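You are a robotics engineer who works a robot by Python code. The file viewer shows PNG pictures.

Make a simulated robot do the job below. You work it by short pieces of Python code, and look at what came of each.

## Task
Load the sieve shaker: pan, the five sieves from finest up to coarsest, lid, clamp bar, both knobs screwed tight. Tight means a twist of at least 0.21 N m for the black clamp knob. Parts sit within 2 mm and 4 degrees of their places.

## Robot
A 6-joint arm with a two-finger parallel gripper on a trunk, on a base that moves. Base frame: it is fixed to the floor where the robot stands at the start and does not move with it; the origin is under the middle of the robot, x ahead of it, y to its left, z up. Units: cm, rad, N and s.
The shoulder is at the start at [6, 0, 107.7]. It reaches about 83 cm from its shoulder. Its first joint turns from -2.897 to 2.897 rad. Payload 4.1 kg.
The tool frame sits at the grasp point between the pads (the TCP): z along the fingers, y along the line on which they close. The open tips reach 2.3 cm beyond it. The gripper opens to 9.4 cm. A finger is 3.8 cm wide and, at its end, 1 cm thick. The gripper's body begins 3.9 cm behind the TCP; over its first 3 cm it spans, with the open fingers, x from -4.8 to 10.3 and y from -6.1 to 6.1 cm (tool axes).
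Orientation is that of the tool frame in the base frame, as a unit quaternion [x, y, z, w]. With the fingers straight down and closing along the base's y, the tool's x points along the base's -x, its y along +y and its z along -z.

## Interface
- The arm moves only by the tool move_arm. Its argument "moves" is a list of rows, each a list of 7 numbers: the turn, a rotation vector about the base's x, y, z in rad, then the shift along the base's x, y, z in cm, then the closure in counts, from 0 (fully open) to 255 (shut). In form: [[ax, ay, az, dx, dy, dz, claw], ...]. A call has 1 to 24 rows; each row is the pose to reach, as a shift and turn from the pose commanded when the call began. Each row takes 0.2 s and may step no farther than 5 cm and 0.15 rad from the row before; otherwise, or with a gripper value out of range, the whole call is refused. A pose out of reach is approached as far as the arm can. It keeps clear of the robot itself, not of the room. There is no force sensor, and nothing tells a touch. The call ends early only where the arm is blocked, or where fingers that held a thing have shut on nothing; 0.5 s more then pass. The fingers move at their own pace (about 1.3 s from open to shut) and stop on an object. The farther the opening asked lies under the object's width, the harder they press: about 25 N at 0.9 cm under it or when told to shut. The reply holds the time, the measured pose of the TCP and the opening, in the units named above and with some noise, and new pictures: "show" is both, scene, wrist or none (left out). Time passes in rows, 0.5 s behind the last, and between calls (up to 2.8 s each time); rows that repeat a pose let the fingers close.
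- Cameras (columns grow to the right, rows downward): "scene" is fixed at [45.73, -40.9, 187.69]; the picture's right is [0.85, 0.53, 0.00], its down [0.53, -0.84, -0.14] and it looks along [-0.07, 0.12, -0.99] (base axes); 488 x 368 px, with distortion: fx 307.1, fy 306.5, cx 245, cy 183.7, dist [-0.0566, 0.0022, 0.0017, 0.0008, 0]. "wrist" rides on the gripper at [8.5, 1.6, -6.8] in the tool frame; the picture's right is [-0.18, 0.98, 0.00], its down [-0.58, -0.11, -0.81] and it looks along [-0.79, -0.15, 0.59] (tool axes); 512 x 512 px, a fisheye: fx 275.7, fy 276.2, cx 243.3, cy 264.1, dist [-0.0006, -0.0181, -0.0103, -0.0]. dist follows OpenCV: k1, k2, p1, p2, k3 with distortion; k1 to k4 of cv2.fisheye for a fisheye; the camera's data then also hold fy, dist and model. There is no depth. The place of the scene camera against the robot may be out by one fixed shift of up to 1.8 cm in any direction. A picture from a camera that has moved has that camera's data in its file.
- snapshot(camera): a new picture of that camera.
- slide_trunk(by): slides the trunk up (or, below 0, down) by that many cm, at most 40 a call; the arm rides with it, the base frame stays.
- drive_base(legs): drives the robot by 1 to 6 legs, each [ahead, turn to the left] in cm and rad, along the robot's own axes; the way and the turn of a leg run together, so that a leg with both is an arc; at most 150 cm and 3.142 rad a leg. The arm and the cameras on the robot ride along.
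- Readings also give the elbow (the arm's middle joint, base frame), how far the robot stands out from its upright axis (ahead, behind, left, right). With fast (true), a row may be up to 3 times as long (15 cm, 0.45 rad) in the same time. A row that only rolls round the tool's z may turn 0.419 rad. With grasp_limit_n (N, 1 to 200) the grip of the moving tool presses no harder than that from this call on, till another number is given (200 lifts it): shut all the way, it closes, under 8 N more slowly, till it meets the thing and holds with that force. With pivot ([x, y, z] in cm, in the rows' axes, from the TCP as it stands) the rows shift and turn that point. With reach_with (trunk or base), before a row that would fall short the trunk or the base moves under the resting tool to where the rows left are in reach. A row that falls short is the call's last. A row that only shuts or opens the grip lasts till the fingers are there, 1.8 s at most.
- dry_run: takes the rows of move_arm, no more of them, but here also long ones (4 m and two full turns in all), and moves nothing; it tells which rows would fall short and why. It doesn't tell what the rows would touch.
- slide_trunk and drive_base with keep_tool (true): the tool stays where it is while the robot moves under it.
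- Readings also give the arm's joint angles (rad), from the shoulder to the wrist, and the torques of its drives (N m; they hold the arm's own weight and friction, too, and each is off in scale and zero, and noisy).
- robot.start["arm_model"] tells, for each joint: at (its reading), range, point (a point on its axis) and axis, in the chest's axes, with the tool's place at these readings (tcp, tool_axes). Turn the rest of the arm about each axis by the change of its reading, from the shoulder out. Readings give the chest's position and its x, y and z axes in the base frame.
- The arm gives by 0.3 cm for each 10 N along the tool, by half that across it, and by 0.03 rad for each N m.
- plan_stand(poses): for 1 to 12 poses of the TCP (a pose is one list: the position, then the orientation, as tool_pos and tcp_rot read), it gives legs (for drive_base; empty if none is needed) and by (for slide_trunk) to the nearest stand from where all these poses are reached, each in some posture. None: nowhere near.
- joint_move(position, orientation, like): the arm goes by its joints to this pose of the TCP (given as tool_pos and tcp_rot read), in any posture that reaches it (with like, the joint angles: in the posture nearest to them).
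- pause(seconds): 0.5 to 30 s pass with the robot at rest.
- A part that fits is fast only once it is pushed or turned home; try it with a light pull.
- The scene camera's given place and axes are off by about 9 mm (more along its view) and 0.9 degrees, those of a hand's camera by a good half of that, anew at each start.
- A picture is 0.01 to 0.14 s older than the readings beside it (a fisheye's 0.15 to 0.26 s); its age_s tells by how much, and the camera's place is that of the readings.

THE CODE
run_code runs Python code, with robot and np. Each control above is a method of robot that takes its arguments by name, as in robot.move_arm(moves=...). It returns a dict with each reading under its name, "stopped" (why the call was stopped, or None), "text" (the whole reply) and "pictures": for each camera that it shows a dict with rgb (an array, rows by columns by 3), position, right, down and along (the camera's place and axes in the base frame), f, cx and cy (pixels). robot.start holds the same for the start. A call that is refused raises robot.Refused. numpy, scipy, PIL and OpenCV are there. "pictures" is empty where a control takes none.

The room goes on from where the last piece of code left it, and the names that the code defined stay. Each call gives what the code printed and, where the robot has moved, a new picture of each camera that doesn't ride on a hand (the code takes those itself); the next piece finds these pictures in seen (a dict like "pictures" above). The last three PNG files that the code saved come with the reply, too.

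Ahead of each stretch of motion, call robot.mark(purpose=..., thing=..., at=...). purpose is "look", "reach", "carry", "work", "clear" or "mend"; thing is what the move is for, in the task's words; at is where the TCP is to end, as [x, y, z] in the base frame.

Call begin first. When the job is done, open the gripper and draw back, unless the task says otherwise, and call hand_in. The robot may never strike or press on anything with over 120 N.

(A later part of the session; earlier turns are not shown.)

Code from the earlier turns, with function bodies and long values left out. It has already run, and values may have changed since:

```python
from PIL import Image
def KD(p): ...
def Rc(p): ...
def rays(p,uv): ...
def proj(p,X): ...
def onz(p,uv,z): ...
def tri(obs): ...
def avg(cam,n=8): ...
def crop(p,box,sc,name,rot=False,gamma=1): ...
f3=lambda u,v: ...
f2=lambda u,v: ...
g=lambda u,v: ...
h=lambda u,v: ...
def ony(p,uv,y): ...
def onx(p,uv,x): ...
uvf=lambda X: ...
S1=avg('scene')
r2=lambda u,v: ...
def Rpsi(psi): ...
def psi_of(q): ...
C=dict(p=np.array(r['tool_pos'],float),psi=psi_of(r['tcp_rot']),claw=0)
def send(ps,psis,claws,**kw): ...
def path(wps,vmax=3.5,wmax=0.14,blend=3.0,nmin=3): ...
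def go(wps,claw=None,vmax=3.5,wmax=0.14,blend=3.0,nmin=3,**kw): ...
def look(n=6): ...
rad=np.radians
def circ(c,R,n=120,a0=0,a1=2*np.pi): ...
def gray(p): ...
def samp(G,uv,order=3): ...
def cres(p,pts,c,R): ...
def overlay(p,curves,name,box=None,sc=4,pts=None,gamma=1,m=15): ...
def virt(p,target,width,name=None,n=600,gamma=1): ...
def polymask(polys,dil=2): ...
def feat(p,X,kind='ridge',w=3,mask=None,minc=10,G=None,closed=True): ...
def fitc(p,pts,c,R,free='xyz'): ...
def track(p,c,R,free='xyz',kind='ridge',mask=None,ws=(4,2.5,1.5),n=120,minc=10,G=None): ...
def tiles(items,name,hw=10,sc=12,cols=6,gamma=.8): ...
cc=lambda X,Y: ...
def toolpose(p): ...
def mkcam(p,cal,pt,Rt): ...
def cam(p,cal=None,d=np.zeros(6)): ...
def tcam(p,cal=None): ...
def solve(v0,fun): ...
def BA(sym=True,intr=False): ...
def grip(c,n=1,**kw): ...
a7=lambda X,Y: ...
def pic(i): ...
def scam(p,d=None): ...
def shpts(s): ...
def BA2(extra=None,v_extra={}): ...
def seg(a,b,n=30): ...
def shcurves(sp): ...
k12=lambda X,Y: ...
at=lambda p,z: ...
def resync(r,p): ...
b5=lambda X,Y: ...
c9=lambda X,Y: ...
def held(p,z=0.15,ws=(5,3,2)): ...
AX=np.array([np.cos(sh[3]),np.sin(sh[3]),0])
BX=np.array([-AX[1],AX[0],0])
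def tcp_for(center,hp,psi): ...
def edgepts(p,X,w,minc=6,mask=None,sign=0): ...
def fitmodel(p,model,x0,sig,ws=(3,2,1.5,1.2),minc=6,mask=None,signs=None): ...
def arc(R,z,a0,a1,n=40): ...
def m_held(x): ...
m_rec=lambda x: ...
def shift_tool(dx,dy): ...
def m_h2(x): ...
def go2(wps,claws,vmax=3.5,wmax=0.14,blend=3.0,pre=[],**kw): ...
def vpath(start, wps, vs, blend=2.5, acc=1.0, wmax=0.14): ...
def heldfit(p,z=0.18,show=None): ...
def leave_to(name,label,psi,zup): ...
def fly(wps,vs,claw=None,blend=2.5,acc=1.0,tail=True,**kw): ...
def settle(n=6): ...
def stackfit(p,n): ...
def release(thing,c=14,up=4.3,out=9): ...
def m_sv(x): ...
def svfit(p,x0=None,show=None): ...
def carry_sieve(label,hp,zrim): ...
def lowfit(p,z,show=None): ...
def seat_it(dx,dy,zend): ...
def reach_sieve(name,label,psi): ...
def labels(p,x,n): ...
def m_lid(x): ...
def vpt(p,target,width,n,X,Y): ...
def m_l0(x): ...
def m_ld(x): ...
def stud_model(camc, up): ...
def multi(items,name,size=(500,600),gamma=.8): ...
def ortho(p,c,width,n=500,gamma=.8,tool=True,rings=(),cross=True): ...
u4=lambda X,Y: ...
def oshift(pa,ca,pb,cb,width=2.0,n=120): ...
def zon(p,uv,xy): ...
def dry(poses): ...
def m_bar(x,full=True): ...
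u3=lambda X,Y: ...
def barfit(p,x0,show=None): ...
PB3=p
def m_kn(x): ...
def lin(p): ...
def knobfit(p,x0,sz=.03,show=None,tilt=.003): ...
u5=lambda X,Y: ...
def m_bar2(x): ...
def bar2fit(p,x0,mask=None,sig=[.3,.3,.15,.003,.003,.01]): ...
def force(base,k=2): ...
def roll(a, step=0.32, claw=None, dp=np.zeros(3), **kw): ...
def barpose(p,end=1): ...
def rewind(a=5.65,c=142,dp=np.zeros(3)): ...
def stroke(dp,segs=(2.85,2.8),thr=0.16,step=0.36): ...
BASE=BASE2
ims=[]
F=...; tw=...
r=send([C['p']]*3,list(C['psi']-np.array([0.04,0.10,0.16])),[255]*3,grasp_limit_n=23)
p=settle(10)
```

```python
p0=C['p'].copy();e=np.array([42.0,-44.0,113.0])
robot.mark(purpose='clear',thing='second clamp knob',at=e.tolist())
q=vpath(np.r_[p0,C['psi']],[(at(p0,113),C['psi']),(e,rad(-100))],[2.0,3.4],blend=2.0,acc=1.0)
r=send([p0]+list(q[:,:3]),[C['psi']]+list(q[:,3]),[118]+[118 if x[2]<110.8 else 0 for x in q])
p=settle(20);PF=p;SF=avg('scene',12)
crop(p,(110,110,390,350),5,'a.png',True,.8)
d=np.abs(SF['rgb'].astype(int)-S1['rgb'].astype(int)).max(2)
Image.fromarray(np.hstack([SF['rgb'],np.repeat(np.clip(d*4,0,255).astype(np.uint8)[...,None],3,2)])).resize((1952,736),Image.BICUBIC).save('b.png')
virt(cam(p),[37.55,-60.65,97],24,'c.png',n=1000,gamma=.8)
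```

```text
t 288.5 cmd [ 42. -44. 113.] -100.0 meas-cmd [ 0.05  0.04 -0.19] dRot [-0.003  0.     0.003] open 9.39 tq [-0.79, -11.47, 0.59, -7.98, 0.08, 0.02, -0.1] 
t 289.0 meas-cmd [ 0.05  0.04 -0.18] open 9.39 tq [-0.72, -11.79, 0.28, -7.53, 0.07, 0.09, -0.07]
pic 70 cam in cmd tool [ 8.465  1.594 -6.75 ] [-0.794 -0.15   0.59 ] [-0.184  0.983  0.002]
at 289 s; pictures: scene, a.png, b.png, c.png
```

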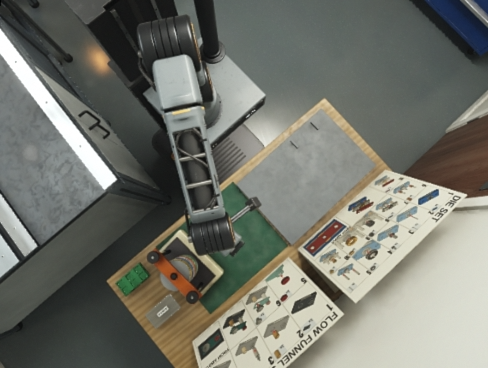

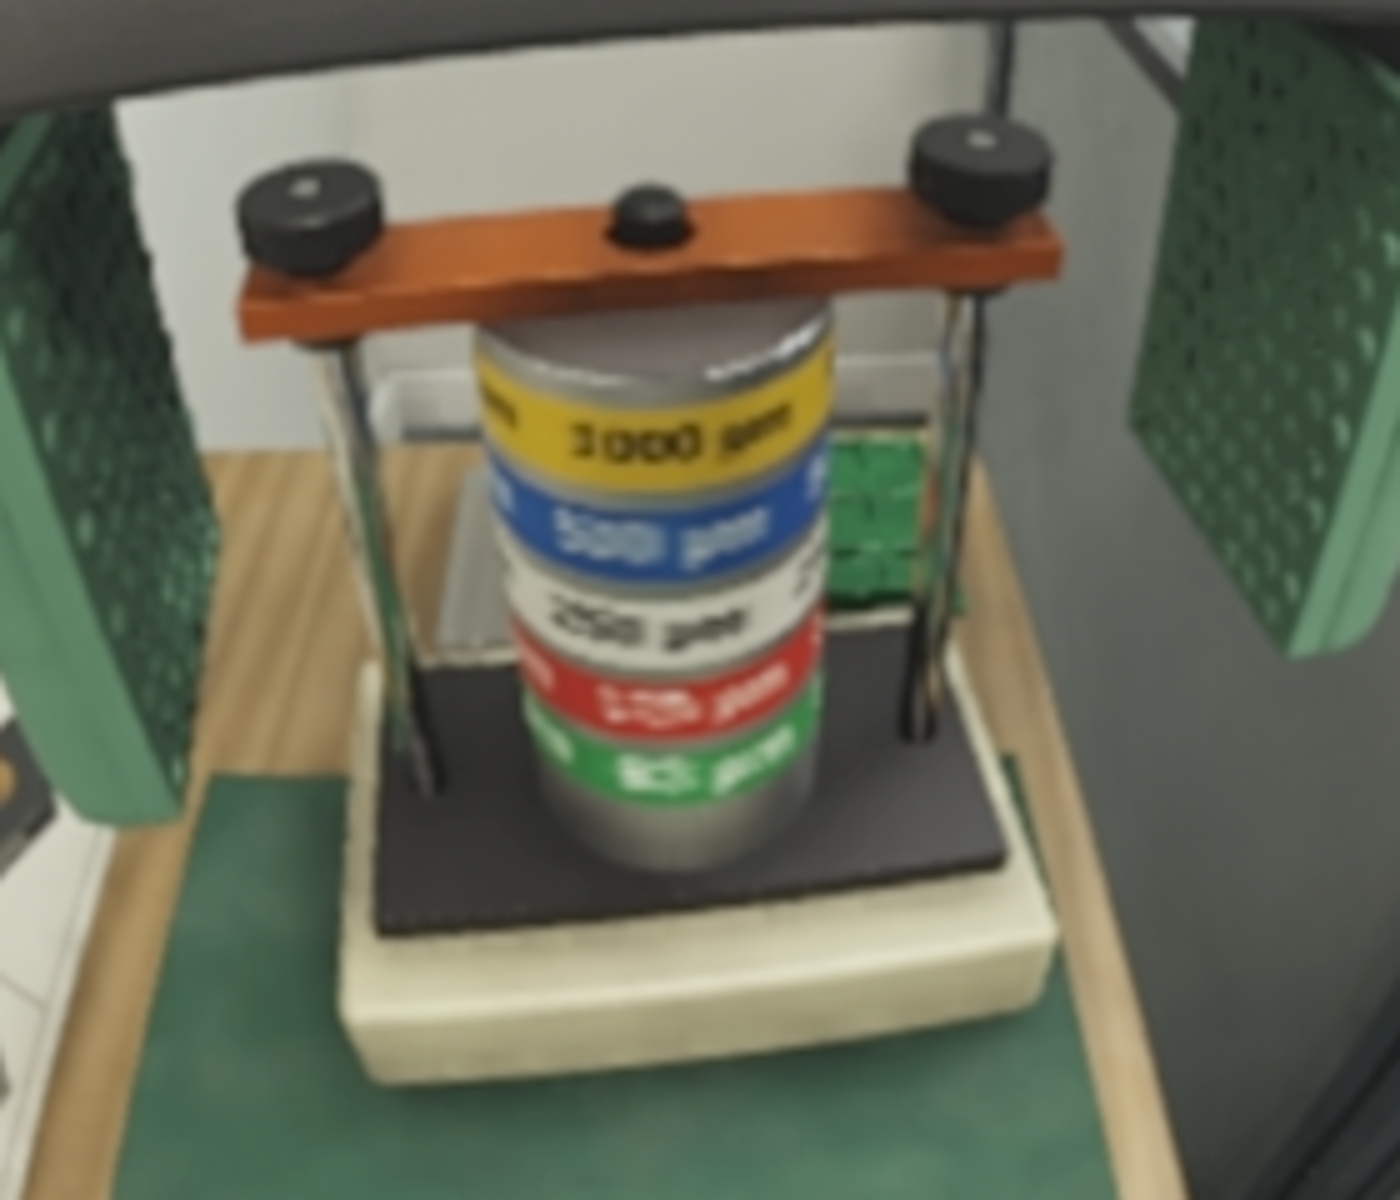

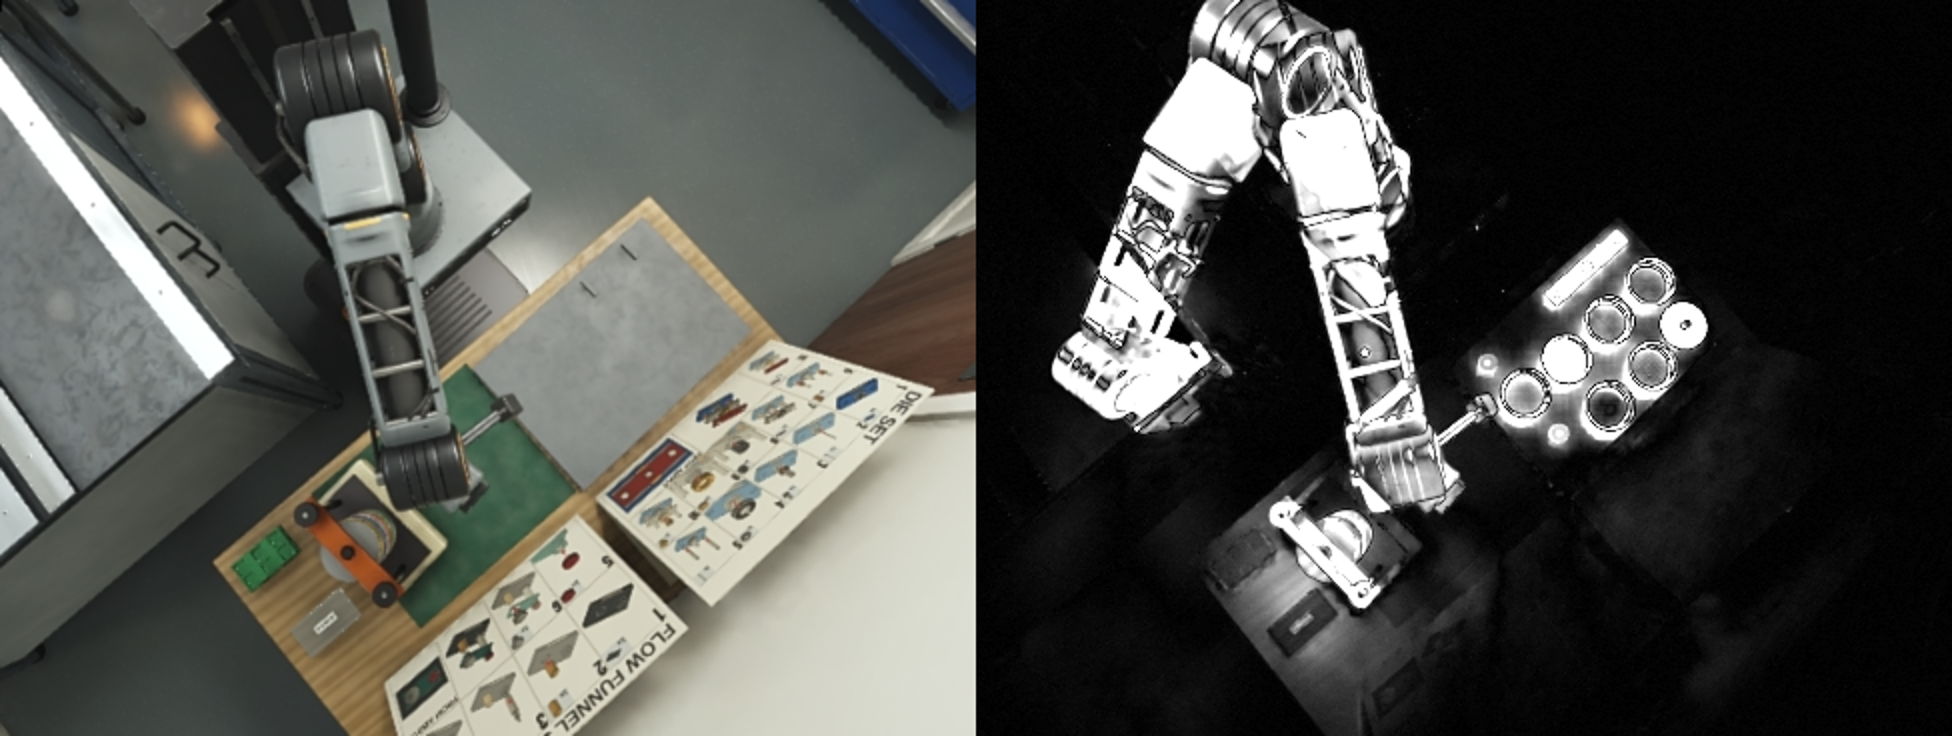

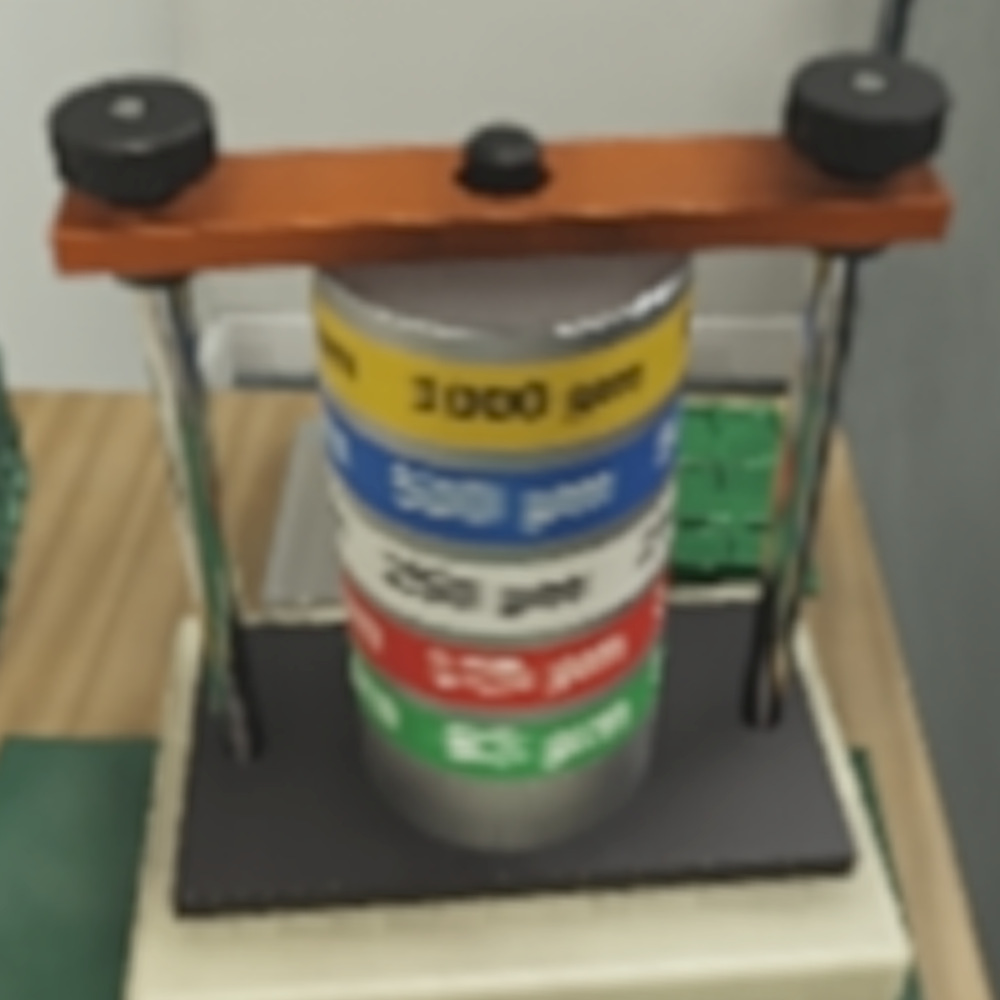

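```python
cf=cam(PF);v5=lambda X,Y:np.array([389-((X+.5)/5-.5),349-((Y+.5)/5-.5)])
tops=onz(cf,[v5(305,188),v5(982,139)],107.1);pl=onz(cf,[v5(375,915),v5(1008,850)],88.46)
mt=tops.mean(0);mb=pl.mean(0)-4.78*BX;print('stud tips',mt,np.linalg.norm(tops[0]-tops[1]),'plate',mb,np.linalg.norm(pl[0]-pl[1]))
az=np.degrees(np.arctan2(*(cf['position']-mt)[[1,0]]));cur=[]
for k,n in enumerate(['pan','63','125','250','500','1000']):
    z=88.46+2.6*(k+1);ax=mb+(mt-mb)*(z-1.3-88.46)/(107.1-88.46);ax[2]=z
    hs=[(4.0,2.6)] if k==0 else [(4.039,.319),(4.039,2.328)]
    m=lambda y:[arc(R_,-h_,az-78,az+78,60)+ax+y[0]*AX+y[1]*BX for R_,h_ in hs]
    y,pts,e_=fitmodel(cf,m,[0,0],[.5,.5],ws=(1.5,1.2,1.0),minc=4);cur+=m(y);print(n,'offset mm',(y*10).round(1),e_,len(pts))
overlay(cf,cur,'a.png',sc=7)
```

```text
stud tips [ 37.34  -60.981 107.1  ] 14.62094265144078 plate [ 37.341 -60.772  88.46 ] 17.35160400958022
pan offset mm [-0.3  0.5] 0.11 60
63 offset mm [-0.4  0.6] 0.25 48
125 offset mm [-0.1  1.6] 0.21 80
250 offset mm [0.7 2.5] 0.23 104
500 offset mm [1.  2.6] 0.19 96
1000 offset mm [1.1 3.6] 0.14 112
at 289 s; pictures: a.png
```

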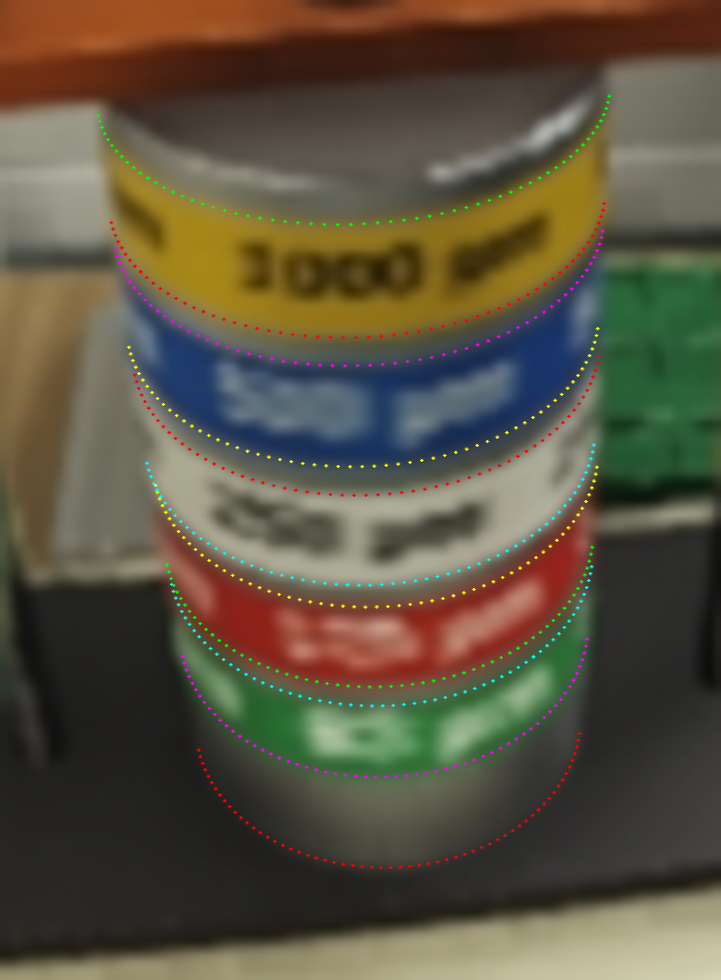

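```python
o=cf['position'];mt2=o+(mt-o)*14.4/14.62;print(mt2)
offs_ax=[-.03,-.04,-.01,.07,.10,.11]
for k,n in enumerate(['pan','63','125','250','500','1000']):
    z=88.46+2.6*(k+1);ax=mb+(mt2-mb)*(z-1.3-88.46)/(107.1-88.46);ax[2]=z
    hs=[(4.0,2.6)] if k==0 else [(4.039,.319),(4.039,2.328)]
    m=lambda y:[arc(R_,-h_,az-78,az+78,60)+ax+y[0]*AX+y[1]*BX for R_,h_ in hs]
    y,pts,e_=fitmodel(cf,m,[0,0],[.5,.5],ws=(1.5,1.2,1.0),minc=4);print(n,'offset mm',(y*10).round(1),e_,len(pts))
tc=tcam(PB3);cur=[]
for k,n in list(enumerate(['pan','63','125','250','500','1000']))[1:]:
    zt=106.88-(88.46+2.6*(k+1))
    m=lambda y:[arc(4.039,h_,28,85,30)+[y[0],y[1],zt] for h_ in (.319,2.328)]+[seg([y[0]+4.04*np.cos(rad(74)),y[1]+4.04*np.sin(rad(74)),zt+.5],[y[0]+4.04*np.cos(rad(74)),y[1]+4.04*np.sin(rad(74)),zt+2.1],15)]
    y,pts,e_=fitmodel(tc,m,[-offs_ax[k],0],[.05,.5],ws=(1.5,1.2,1.0),minc=5);cur+=m(y);print(n,'across the bar, mm',(y[1]*10).round(1),e_,len(pts))
```

```text
[ 37.457 -60.598 107.281]
pan offset mm [-0.3  0.2] 0.15 60
63 offset mm [-0.3 -0.2] 0.23 49
125 offset mm [-0.3  0.2] 0.2 79
250 offset mm [0.6 0.5] 0.21 105
500 offset mm [0.6 0.1] 0.19 92
1000 offset mm [0.9 0.5] 0.19 113
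63 across the bar, mm -0.2 0.32 55
125 across the bar, mm -0.6 0.31 58
250 across the bar, mm -0.3 0.29 62
500 across the bar, mm 0.3 0.32 41
1000 across the bar, mm -0.2 0.21 63
at 289 s; pictures: none, as the robot has not moved
```

Request:
hand_in()

```text
Handed in.
```

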